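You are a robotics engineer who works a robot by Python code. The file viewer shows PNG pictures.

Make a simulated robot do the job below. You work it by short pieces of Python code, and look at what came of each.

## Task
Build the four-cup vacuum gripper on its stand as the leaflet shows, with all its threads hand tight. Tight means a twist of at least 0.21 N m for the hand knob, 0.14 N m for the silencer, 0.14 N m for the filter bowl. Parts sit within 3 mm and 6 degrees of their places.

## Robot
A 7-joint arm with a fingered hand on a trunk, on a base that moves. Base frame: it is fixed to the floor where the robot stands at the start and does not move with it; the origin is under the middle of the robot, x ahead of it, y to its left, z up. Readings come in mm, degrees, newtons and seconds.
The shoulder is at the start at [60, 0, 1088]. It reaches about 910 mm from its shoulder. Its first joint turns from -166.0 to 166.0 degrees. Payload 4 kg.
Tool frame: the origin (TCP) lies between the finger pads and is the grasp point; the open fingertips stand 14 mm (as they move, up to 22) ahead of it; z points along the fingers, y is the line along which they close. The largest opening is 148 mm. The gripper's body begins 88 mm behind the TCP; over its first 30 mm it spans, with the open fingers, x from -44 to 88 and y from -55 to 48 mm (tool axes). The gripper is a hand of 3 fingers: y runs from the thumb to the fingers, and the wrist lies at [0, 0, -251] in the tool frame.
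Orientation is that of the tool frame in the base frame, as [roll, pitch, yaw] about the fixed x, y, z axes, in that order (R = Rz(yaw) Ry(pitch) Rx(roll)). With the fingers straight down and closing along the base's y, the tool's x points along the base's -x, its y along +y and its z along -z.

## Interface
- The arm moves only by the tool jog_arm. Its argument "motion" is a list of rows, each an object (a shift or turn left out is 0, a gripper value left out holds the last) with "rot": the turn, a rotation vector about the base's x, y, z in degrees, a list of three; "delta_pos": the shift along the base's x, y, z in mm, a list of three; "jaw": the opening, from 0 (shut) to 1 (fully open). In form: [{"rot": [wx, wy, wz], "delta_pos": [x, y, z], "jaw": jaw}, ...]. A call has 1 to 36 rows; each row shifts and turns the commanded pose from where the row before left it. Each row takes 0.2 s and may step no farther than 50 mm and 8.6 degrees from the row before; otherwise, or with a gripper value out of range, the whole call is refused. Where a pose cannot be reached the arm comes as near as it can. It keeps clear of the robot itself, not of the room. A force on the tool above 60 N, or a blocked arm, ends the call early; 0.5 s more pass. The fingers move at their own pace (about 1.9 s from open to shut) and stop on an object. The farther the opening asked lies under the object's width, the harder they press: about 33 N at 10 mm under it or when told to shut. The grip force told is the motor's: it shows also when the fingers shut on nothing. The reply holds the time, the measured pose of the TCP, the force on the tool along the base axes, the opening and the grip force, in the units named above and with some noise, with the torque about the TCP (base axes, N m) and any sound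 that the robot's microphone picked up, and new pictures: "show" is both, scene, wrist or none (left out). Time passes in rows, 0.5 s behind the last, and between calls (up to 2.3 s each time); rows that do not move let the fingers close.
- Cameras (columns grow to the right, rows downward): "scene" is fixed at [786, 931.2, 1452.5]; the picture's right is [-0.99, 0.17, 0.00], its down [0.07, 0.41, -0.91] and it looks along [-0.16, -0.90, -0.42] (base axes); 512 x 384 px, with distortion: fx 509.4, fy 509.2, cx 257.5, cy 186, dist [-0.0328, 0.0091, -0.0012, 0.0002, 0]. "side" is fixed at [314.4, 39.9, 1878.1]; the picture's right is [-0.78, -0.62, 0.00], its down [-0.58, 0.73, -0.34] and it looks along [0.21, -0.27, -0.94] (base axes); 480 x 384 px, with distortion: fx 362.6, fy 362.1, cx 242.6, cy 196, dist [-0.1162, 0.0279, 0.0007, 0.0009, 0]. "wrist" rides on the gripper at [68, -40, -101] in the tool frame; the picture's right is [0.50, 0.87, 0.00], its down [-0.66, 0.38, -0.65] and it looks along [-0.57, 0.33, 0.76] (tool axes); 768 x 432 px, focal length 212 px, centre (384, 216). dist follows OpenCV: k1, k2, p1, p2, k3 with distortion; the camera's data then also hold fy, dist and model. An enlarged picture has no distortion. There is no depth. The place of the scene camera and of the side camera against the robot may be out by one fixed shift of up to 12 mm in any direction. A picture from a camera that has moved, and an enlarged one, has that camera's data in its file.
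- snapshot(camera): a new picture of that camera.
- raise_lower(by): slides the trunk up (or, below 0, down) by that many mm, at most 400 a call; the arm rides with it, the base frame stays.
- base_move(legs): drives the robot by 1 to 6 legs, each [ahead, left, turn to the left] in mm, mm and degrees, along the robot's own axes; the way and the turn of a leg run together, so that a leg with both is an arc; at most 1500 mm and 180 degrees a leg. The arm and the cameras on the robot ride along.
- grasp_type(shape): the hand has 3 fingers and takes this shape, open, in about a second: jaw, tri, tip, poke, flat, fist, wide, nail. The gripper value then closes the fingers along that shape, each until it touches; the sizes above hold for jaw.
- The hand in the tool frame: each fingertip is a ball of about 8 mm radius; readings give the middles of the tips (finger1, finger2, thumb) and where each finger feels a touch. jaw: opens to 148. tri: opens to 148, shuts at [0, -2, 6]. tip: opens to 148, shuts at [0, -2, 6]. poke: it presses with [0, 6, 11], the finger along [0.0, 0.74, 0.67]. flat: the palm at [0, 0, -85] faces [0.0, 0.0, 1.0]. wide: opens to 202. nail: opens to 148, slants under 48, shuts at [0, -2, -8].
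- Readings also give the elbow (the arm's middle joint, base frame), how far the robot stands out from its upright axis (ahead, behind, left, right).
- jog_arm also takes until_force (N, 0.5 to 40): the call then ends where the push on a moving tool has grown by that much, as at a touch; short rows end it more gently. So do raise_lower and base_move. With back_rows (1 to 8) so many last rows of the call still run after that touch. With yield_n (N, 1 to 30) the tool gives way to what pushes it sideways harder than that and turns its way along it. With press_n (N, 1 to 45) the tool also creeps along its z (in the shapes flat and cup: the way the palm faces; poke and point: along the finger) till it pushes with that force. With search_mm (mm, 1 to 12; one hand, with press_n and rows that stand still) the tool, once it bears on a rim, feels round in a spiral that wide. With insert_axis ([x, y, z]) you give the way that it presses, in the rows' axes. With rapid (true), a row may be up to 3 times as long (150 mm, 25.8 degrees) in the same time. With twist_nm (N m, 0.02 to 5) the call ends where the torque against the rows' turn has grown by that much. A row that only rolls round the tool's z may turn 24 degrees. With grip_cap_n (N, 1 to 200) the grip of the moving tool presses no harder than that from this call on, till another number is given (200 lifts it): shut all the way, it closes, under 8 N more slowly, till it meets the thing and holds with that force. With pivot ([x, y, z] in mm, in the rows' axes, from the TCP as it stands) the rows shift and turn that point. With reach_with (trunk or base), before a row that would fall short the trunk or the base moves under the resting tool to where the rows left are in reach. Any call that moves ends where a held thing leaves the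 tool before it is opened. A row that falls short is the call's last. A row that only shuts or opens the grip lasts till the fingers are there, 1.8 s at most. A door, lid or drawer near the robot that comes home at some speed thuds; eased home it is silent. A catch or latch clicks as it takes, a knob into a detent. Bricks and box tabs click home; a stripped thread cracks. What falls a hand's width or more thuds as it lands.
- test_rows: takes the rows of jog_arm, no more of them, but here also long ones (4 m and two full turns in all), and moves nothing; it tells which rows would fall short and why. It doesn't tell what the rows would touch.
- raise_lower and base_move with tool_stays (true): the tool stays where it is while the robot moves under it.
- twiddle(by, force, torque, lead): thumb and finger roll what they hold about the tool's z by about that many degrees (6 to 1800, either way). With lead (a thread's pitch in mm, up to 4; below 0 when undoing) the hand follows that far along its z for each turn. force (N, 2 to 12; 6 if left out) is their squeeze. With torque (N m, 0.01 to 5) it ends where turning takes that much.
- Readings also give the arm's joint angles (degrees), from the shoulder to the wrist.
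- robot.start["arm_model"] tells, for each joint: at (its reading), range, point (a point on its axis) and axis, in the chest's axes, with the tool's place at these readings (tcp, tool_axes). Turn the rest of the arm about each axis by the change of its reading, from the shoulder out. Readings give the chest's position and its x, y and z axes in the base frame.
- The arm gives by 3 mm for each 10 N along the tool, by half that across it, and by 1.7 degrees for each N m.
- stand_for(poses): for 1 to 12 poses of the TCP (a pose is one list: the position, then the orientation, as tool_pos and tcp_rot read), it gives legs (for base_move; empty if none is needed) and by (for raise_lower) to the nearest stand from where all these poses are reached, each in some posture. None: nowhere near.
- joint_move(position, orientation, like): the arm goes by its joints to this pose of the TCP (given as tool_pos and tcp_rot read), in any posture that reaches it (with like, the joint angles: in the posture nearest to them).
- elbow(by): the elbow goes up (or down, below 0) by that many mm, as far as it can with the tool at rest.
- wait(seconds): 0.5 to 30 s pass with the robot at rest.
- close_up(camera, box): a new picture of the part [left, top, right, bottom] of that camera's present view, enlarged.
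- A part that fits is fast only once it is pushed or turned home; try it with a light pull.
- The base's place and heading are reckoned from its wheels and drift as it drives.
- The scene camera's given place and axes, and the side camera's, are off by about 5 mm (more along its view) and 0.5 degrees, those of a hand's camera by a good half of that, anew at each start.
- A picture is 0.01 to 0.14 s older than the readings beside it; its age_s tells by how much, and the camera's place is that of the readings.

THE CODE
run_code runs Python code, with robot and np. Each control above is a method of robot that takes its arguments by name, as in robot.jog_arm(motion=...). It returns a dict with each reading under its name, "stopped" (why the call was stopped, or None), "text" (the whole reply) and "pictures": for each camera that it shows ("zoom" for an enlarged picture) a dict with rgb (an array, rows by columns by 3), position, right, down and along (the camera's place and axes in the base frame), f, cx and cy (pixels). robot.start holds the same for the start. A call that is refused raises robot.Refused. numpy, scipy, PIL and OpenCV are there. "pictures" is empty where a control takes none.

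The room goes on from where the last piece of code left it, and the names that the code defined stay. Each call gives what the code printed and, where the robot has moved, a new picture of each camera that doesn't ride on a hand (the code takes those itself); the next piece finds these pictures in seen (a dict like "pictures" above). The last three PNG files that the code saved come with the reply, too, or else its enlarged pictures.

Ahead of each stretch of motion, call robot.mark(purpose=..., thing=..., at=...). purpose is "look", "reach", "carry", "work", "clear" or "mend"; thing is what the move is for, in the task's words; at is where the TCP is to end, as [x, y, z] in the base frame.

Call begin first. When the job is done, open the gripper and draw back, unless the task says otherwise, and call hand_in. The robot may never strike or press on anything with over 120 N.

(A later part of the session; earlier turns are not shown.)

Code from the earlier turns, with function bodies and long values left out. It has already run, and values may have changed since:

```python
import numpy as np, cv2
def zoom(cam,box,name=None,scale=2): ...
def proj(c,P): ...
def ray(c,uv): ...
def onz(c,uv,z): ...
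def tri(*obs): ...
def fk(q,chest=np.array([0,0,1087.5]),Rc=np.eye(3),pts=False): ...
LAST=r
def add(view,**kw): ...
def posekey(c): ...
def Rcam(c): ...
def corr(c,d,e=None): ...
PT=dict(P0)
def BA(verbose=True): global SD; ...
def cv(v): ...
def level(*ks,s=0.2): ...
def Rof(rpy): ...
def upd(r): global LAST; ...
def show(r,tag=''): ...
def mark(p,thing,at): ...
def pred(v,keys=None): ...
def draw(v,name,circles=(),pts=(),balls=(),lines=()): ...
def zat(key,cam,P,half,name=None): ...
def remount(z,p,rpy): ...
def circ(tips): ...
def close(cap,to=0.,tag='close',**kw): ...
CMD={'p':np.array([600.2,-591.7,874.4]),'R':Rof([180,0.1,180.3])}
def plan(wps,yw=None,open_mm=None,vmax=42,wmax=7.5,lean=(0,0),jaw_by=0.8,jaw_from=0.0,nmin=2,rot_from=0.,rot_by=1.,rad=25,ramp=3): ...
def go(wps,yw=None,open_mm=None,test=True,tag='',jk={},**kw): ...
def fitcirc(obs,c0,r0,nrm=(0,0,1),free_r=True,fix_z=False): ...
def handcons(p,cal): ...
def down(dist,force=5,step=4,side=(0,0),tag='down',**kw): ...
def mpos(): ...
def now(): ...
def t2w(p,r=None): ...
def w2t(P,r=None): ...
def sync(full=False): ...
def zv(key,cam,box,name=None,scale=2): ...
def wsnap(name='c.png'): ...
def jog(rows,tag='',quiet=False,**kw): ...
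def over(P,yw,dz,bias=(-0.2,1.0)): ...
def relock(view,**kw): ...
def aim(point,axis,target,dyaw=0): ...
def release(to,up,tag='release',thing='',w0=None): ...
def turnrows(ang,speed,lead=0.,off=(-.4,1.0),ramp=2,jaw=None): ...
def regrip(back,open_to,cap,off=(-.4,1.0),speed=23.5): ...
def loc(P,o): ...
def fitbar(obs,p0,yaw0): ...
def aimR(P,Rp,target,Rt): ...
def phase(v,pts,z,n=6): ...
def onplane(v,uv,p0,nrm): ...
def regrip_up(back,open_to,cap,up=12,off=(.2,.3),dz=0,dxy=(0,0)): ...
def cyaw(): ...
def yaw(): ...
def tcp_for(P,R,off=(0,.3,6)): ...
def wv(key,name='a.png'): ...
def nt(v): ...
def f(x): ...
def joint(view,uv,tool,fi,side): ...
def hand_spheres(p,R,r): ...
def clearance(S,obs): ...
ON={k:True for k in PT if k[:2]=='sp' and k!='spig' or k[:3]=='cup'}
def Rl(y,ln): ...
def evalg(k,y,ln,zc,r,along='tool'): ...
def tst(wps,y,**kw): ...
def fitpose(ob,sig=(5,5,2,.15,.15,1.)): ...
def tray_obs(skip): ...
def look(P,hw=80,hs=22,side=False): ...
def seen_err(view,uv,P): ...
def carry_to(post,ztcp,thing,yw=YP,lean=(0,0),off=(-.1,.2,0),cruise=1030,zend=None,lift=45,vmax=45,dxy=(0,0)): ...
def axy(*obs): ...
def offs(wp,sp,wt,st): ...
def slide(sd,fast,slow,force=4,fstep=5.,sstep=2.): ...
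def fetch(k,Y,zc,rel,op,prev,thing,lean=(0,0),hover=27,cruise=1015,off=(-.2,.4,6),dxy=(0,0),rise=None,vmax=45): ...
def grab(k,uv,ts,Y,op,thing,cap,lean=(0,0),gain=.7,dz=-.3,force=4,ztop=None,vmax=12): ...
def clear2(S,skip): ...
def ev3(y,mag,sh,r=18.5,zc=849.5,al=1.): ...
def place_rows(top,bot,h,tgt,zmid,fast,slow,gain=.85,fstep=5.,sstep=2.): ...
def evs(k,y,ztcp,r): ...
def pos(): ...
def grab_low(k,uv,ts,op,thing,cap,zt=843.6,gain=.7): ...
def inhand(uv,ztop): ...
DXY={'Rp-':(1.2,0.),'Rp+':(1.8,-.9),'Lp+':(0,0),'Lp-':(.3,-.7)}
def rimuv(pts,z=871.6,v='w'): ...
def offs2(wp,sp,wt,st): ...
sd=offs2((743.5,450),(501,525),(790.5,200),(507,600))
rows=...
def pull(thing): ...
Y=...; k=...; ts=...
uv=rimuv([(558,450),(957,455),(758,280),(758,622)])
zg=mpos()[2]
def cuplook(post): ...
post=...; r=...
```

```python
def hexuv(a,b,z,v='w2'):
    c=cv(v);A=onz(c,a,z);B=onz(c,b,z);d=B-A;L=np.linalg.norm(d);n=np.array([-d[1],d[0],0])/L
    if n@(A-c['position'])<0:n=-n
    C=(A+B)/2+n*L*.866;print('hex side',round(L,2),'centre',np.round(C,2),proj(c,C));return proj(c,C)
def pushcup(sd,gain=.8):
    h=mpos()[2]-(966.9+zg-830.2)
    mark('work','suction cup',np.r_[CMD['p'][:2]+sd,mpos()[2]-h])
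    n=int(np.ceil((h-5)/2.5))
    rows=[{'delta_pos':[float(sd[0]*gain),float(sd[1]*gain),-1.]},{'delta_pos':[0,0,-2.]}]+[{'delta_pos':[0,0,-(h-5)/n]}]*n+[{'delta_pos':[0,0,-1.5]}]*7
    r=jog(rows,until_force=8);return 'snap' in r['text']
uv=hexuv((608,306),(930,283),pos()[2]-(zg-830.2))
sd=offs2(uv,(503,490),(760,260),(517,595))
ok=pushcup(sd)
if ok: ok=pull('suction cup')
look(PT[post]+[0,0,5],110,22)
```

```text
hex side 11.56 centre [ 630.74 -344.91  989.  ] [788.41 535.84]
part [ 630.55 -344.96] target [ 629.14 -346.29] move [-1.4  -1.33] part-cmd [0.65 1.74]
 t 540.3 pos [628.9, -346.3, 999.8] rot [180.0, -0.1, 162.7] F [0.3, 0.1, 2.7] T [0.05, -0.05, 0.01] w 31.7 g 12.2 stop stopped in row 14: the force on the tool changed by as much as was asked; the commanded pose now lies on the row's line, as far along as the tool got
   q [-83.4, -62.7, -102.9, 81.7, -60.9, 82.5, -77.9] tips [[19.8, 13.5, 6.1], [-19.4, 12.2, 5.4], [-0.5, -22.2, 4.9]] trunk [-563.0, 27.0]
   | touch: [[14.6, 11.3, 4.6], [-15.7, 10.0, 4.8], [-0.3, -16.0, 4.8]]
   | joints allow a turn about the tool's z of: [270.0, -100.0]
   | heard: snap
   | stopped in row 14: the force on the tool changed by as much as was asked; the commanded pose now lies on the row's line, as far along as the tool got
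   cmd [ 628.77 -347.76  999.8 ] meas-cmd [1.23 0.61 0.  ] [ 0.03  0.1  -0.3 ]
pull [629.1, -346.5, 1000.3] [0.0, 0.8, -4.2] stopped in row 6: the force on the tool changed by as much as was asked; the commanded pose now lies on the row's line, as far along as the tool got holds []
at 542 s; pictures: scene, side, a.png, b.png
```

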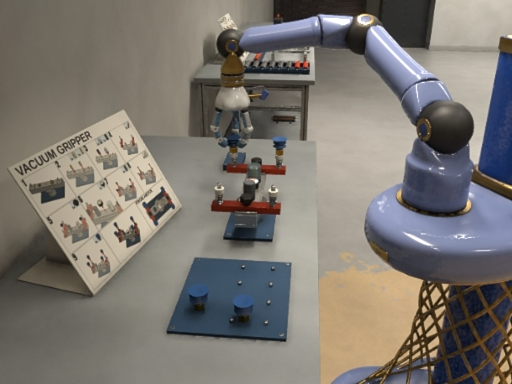

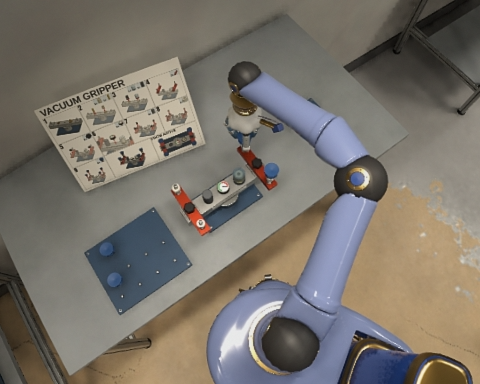

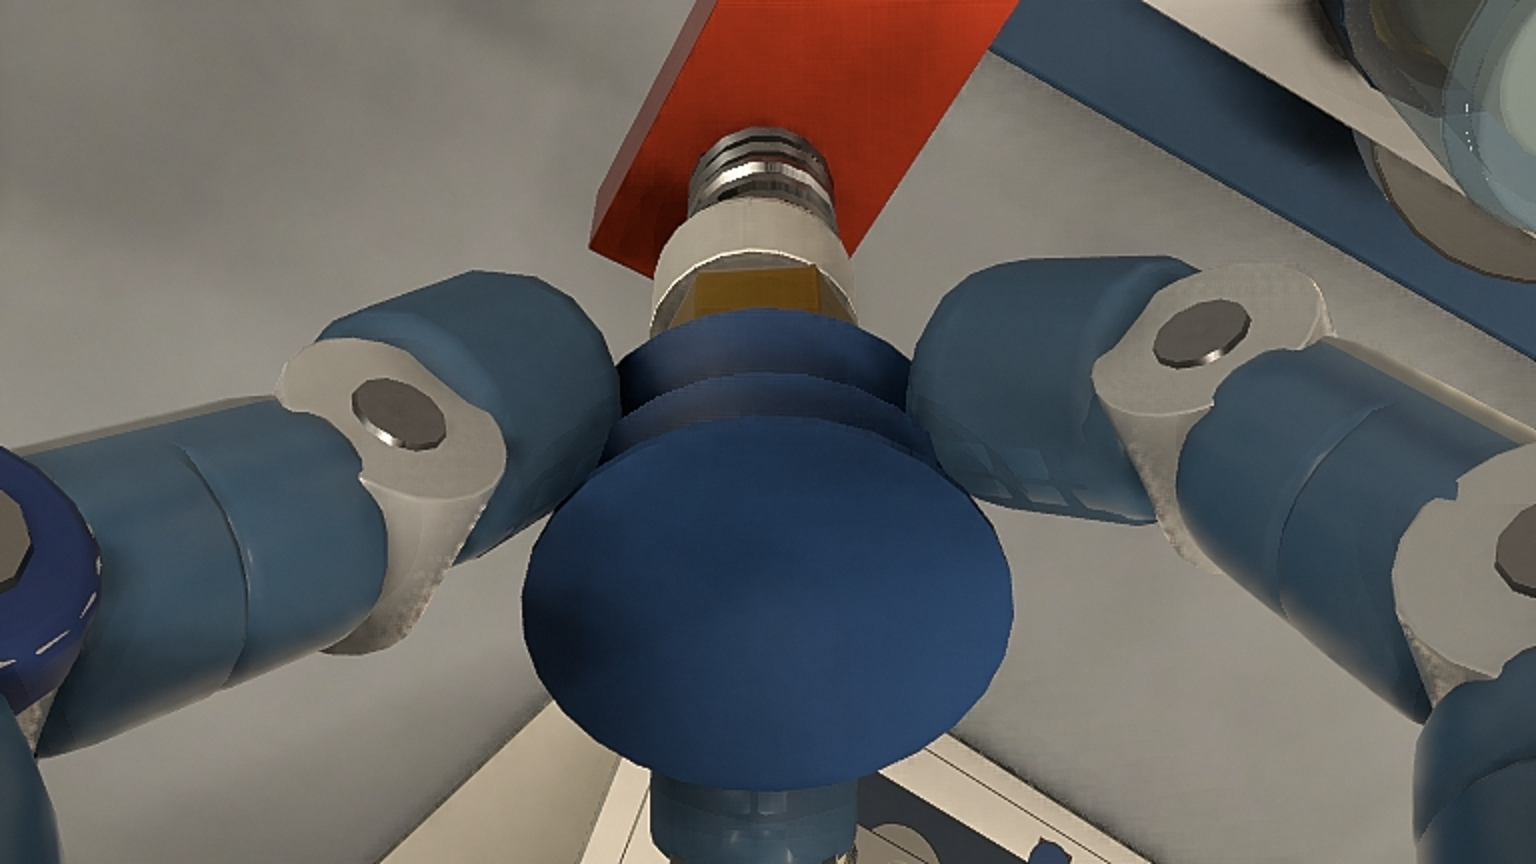

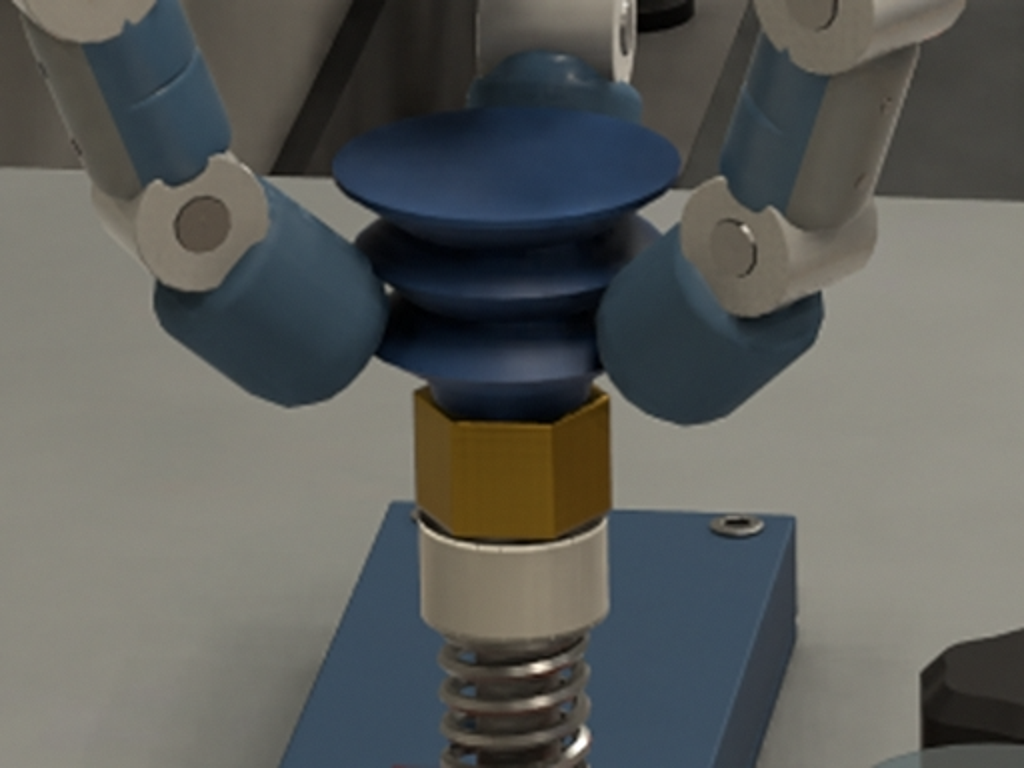

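```python
k='cup3';Y=163.
ts=fetch(k,Y,856,51,52,'suction cup','suction cup',hover=35,cruise=1028,rise=1027)
look(PT[k]+[0,0,-5],110,28)
pred('w',[k]);pred('s',[k])
zat('s2','scene',PT['Rp+'],25,'c.png')
```

```text
off [628.4, -348.2, 1029.2] [-0.3, -0.5, 0.3] 51.9 None
 t 547.2 pos [759.4, 125.1, 895.6] rot [-180.0, -0.2, 162.7] F [-0.4, -0.4, -0.2] T [-0.02, 0.01, 0.02] w 52.8 g 0.0 stop None
   q [-141.2, -67.6, -114.8, 83.2, -63.2, 70.2, -23.3] tips [[28.7, 17.5, 6.4], [-29.1, 16.8, 6.3], [0.0, -33.8, 4.5]] trunk [-563.0, 27.0]
   | joints allow a turn about the tool's z of: [210.0, -150.0]
   cmd [759.99 124.41 897.  ] meas-cmd [ 0.51 -0.16 -1.4 ] [ 0.06  0.19 -0.3 ]
w cup3 [769. 459.]
s cup3 [509. 343.]
at 547 s; pictures: scene, side, a.png, b.png, c.png
```

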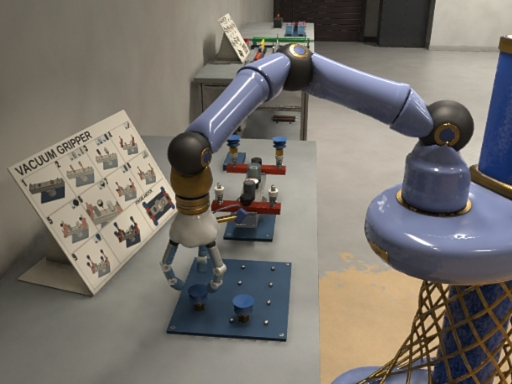

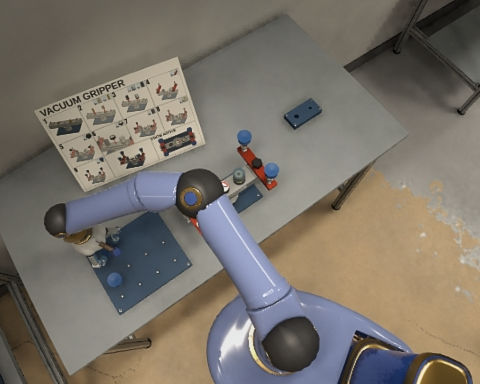

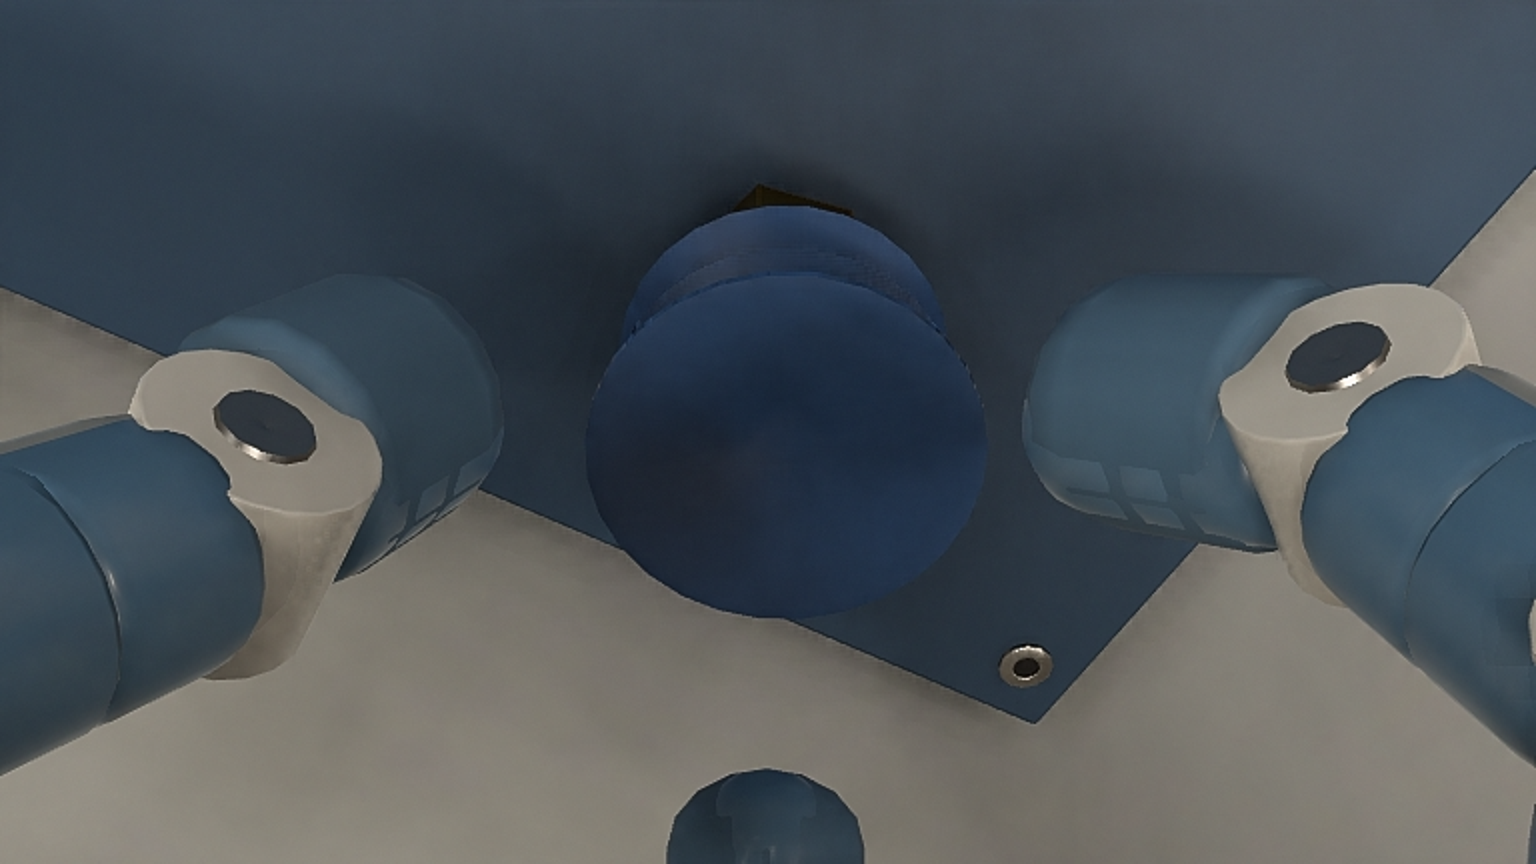

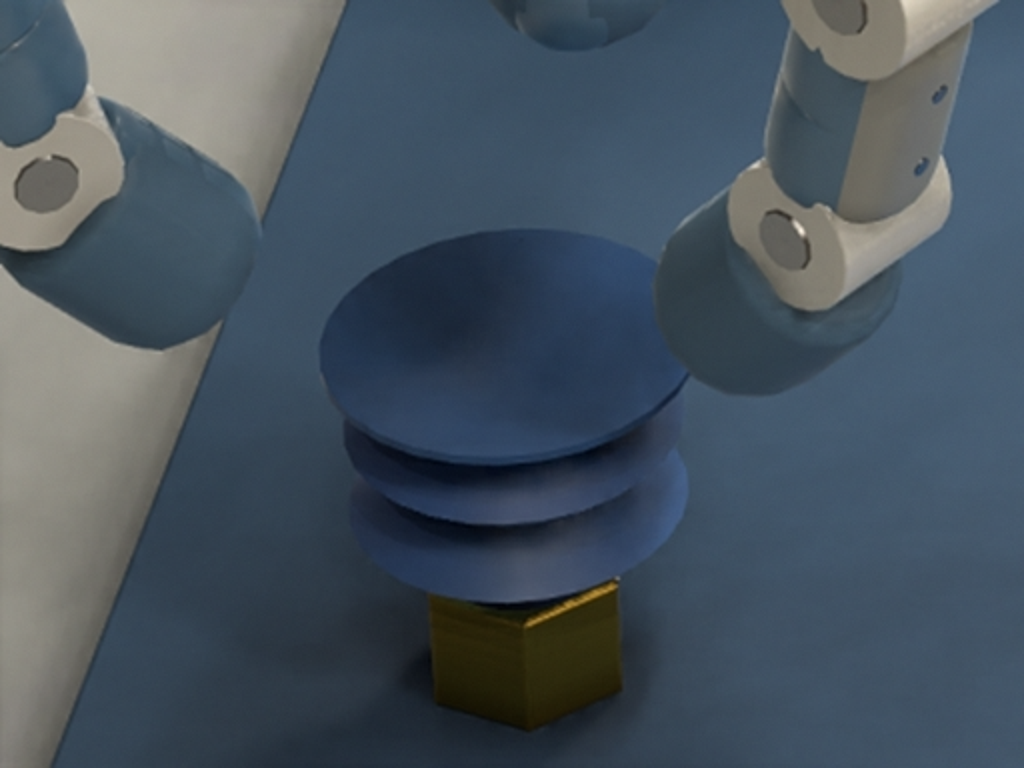

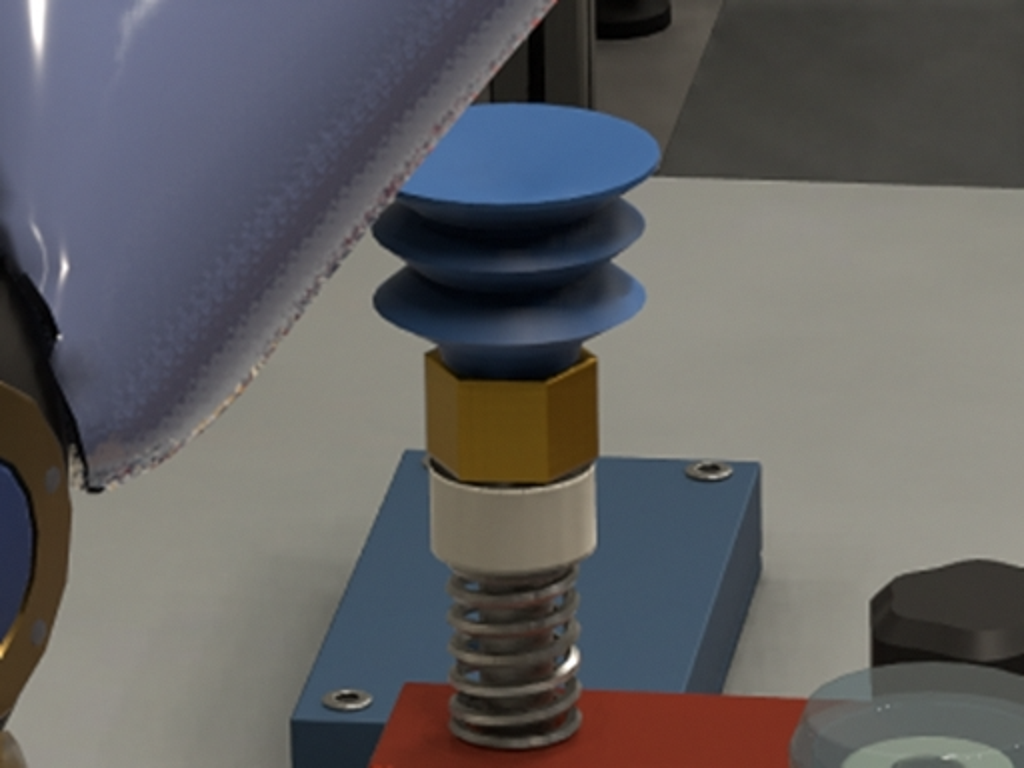

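```python
uv=rimuv([(586,445),(987,440),(786,278),(780,618)])
r=grab(k,uv,ts,Y,50,'suction cup',12,gain=.7,dz=-.5,ztop=871.6)
zg=mpos()[2]
if not r['stopped'] and 28<r['width']<38:
    ON[k]=False;post='Lp+'
    r=carry_to(post,979.4+(zg-830.2)+10,'suction cup',zend=997,lift=55,cruise=1038,off=(0,.3,0),dxy=DXY[post])
    cuplook(post)
```

```text
rim [760.38 126.55  19.75]
seen-map [0.08 1.82 0.  ]
 t 549.2 pos [758.7, 126.1, 862.3] rot [179.9, -0.2, 162.7] F [-1.2, -0.4, -0.1] T [-0.01, 0.03, 0.0] w 48.7 g 0.0 stop None
   q [-142.3, -70.7, -117.1, 83.0, -65.6, 67.3, -22.2] tips [[28.2, 16.7, 5.8], [-29.1, 16.8, 6.3], [0.1, -32.8, 6.3]] trunk [-563.0, 27.0]
   | joints allow a turn about the tool's z of: [210.0, -150.0]
   cmd [759.91 125.72 861.5 ] meas-cmd [-0.11 -0.47  0.8 ] [ 0.15  0.16 -0.3 ]
 t 550.6 pos [758.8, 126.2, 861.8] rot [179.9, -0.2, 162.7] F [0.4, 0.0, -0.7] T [-0.02, 0.01, -0.03] w 31.5 g 11.6 stop None
   q [-142.3, -70.7, -117.1, 83.0, -65.6, 67.3, -22.2] tips [[20.5, 11.9, 4.8], [-20.4, 13.1, 6.1], [0.7, -22.2, 5.7]] trunk [-563.0, 27.0]
   | mean force: [0.16, 0.12, 0.18]
   | touch: [[15.5, 9.9, 4.8], [-15.2, 8.9, 4.4], [-0.1, -16.4, 4.4]]
   | joints allow a turn about the tool's z of: [210.0, -150.0]
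   cmd [759.91 125.72 861.5 ] meas-cmd [-0.01 -0.37  0.3 ] [ 0.15  0.16 -0.3 ]
(array([-0.28,  1.17]), np.float64(23.389487181563))
 t 553.5 pos [688.9, -125.5, 1021.7] rot [180.0, -0.1, 162.8] F [0.3, 0.7, -0.4] T [-0.01, 0.0, 0.02] w 31.5 g 12.4 stop None
   q [-101.0, -55.0, -100.4, 95.0, -55.2, 78.6, -48.8] tips [[20.5, 11.9, 4.8], [-20.4, 13.1, 6.1], [0.7, -22.2, 5.7]] trunk [-563.0, 27.0]
   | touch: [[15.0, 9.8, 4.8], [-15.4, 8.5, 4.9], [0.2, -17.3, 4.5]]
   | joints allow a turn about the tool's z of: [240.0, -130.0]
   cmd [ 690.87 -125.86 1021.  ] meas-cmd [-0.87 -0.49  0.7 ] [ 0.03  0.1  -0.2 ]
at 553 s; pictures: scene, side, a.png, b.png, c.png
```

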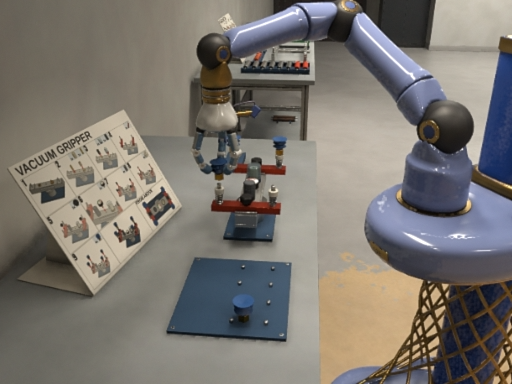

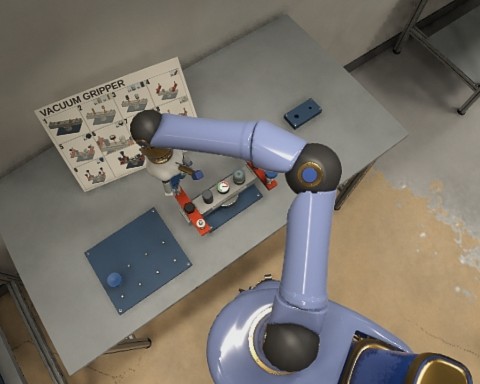

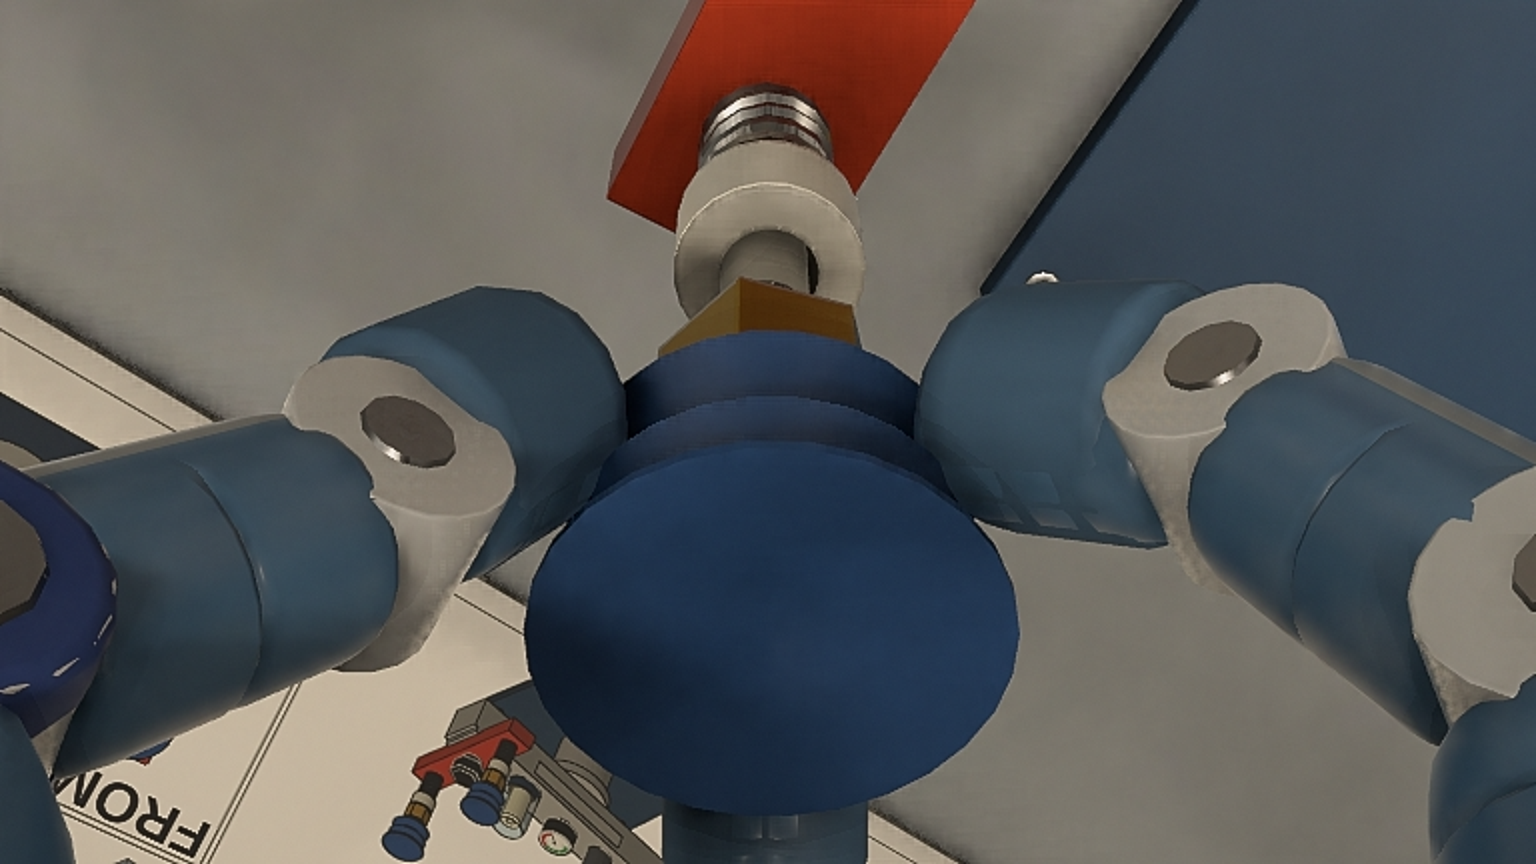

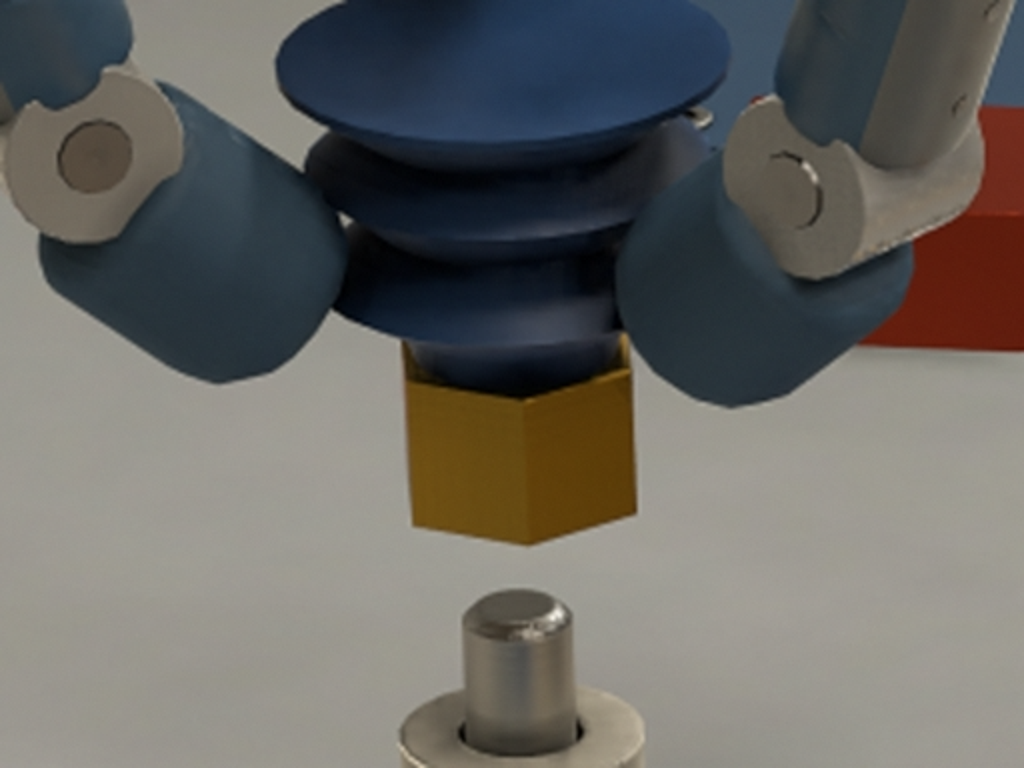

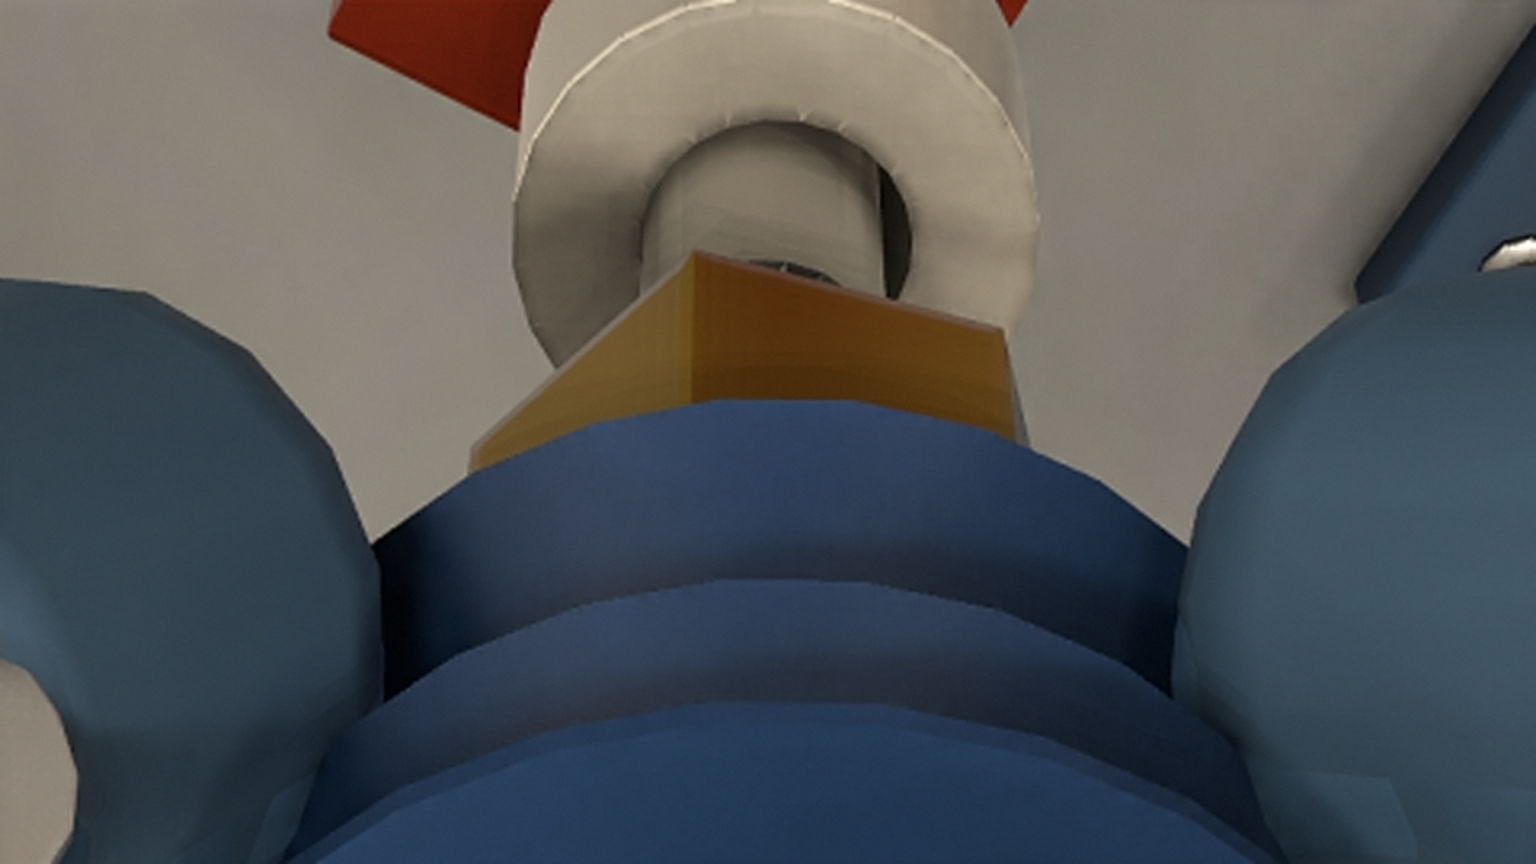

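```python
uv=hexuv((696,251),(1003,328),pos()[2]-(zg-830.2))
sd=offs2(uv,(525,500),(762.5,260),(518,620))
ok=pushcup(sd)
zat('s3','scene',PT[post]+[0,0,-5],16,'c.png')
if ok: ok=pull('suction cup')
look(PT[post]+[0,0,5],110,22)
```

```text
hex side 11.53 centre [ 691.52 -125.23  989.9 ] [774.93 521.04]
part [ 690.05 -125.6 ] target [ 691.02 -125.72] move [ 0.98 -0.13] part-cmd [-0.82  0.26]
 t 556.8 pos [689.8, -126.9, 999.1] rot [180.0, -0.2, 162.7] F [-2.3, 1.1, 1.9] T [0.01, 0.0, -0.06] w 32.0 g 12.0 stop stopped in row 14: the force on the tool changed by as much as was asked; the commanded pose now lies on the row's line, as far along as the tool got
   q [-101.5, -56.5, -102.3, 96.3, -57.0, 76.3, -47.9] tips [[20.5, 11.9, 4.8], [-19.7, 12.6, 4.6], [0.7, -22.2, 5.7]] trunk [-563.0, 27.0]
   | touch: [[15.8, 9.6, 4.7], [-16.9, 9.0, 4.5], [-0.5, -17.0, 5.3]]
   | joints allow a turn about the tool's z of: [240.0, -130.0]
   | heard: snap
   | stopped in row 14: the force on the tool changed by as much as was asked; the commanded pose now lies on the row's line, as far along as the tool got
   cmd [ 691.65 -125.96  999.1 ] meas-cmd [-0.75 -1.79  0.  ] [ 0.06  0.19 -0.3 ]
pull [689.8, -127.0, 999.5] [-0.7, 0.8, -1.9] stopped in row 5: the force on the tool changed by as much as was asked; the commanded pose now lies on the row's line, as far along as the tool got holds []
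at 558 s; pictures: scene, side, c.png, a.png, b.png
```

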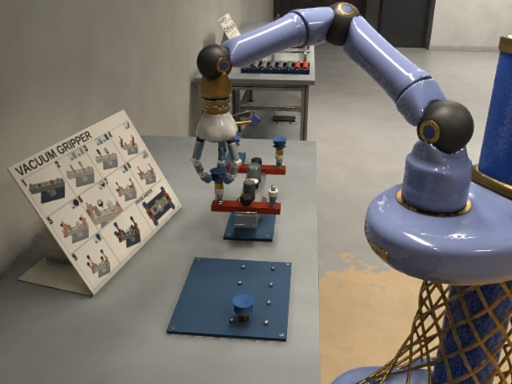

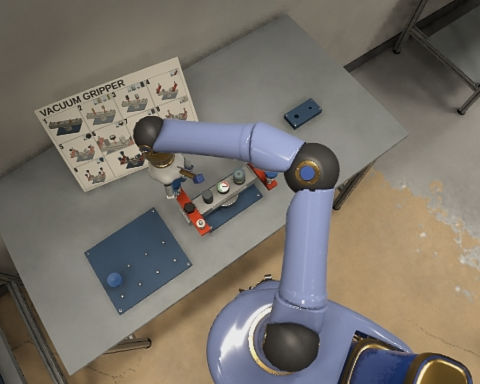

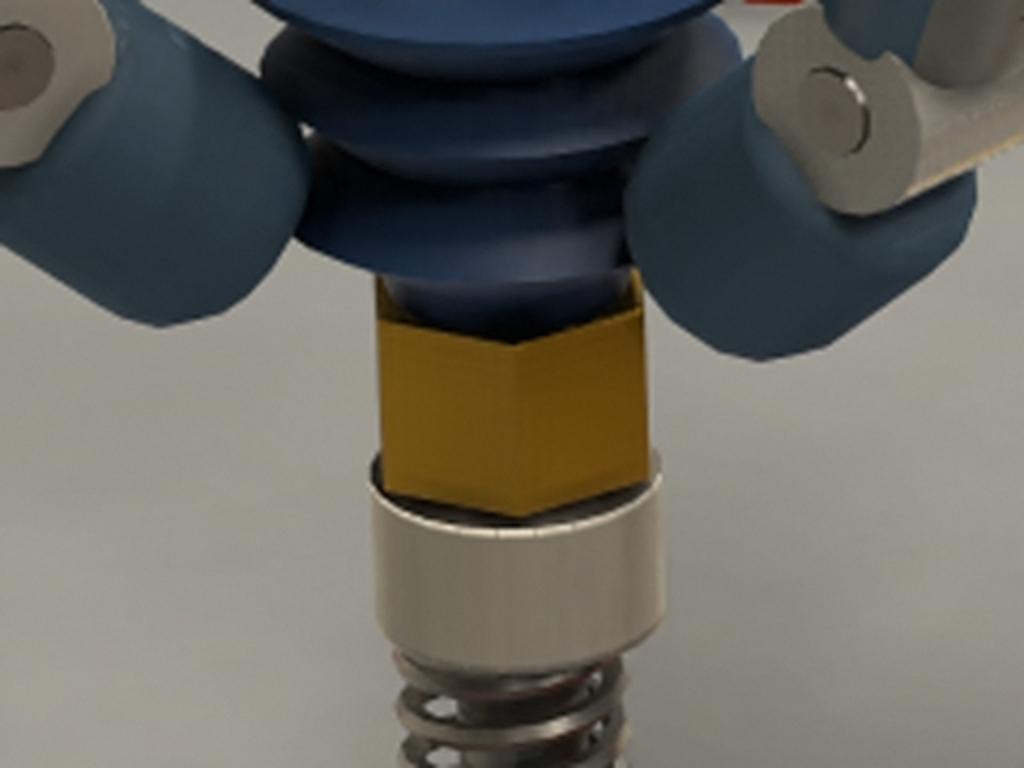

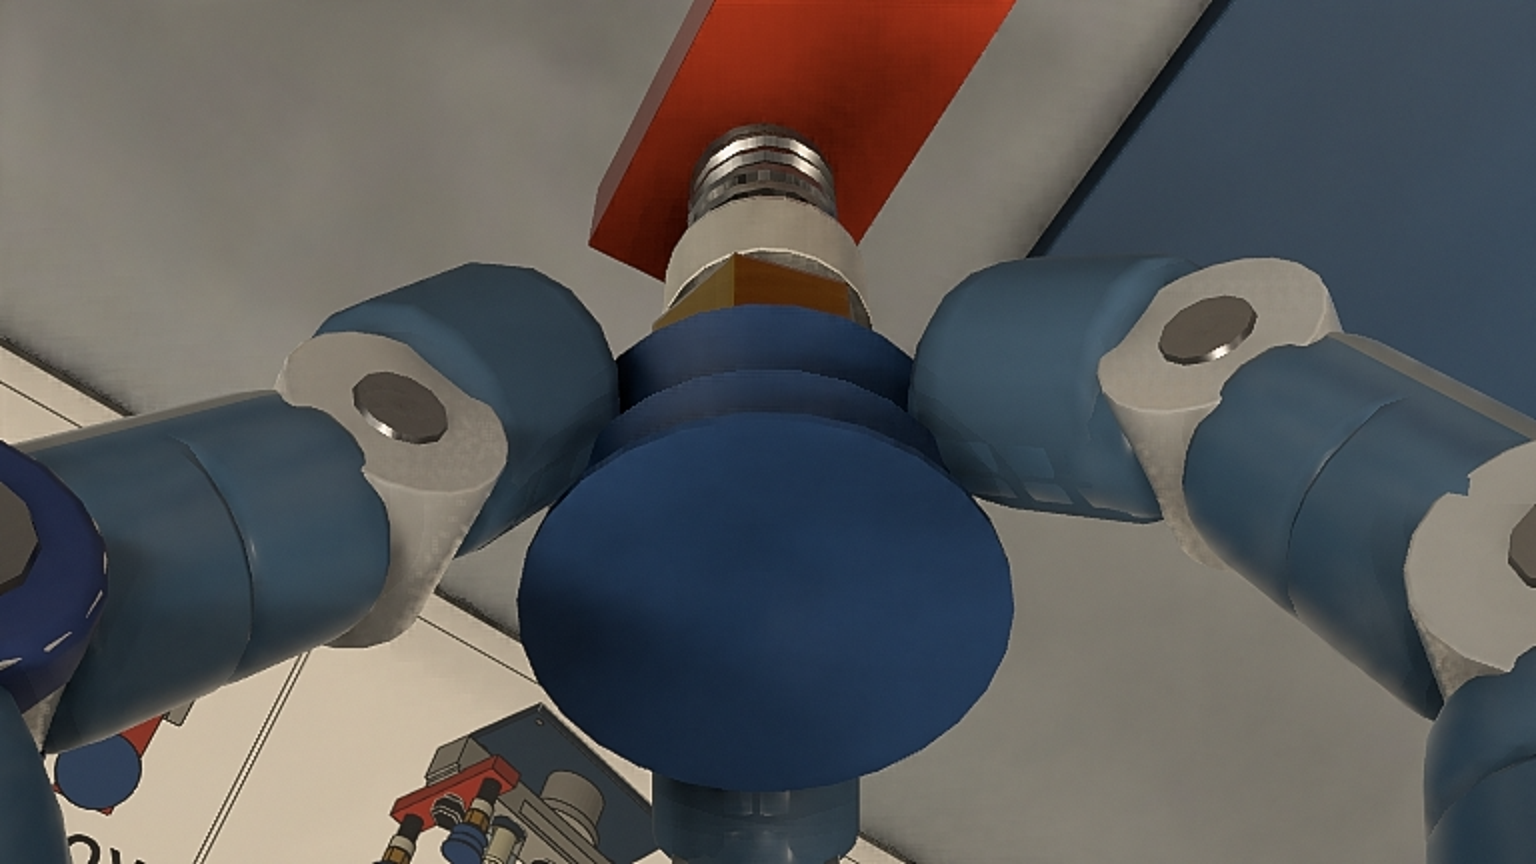

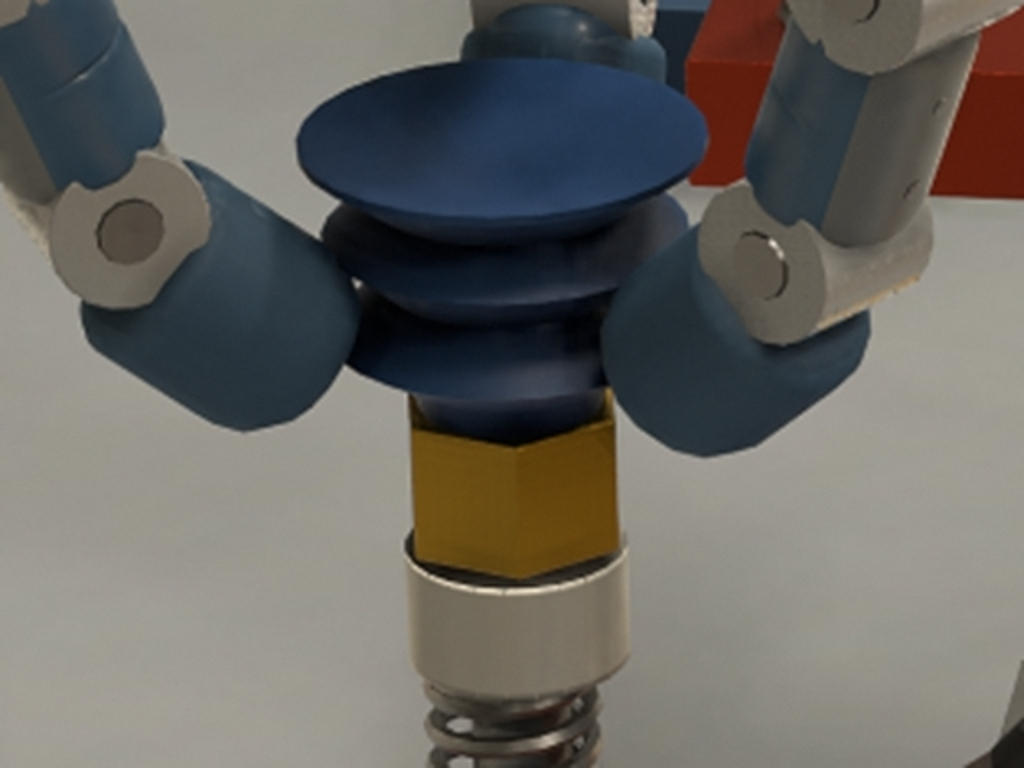

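```python
k='cup4';Y=163.
ts=fetch(k,Y,856,51,52,'suction cup','suction cup',hover=35,cruise=1030,rise=1028)
look(PT[k]+[0,0,-5],110,28)
pred('w',[k]);pred('s',[k])
zat('s2','scene',PT['Lp+'],25,'c.png')
```

```text
off [690.8, -126.5, 1027.7] [0.4, -0.2, 0.0] 50.7 None
 t 563.3 pos [679.0, 172.7, 897.5] rot [-179.9, -0.2, 162.7] F [-0.2, 0.8, -0.7] T [0.0, -0.03, 0.01] w 50.8 g 0.1 stop None
   q [-142.1, -61.1, -114.9, 100.4, -62.7, 63.4, -8.6] tips [[28.4, 17.3, 6.0], [-29.4, 16.8, 5.7], [-0.3, -32.8, 6.4]] trunk [-563.0, 27.0]
   | joints allow a turn about the tool's z of: [200.0, -170.0]
   cmd [680.17 171.77 897.  ] meas-cmd [-0.07  0.08  0.5 ] [-0.04  0.22 -0.3 ]
w cup4 [768. 458.]
s cup4 [511. 342.]
at 563 s; pictures: scene, side, a.png, b.png, c.png
```

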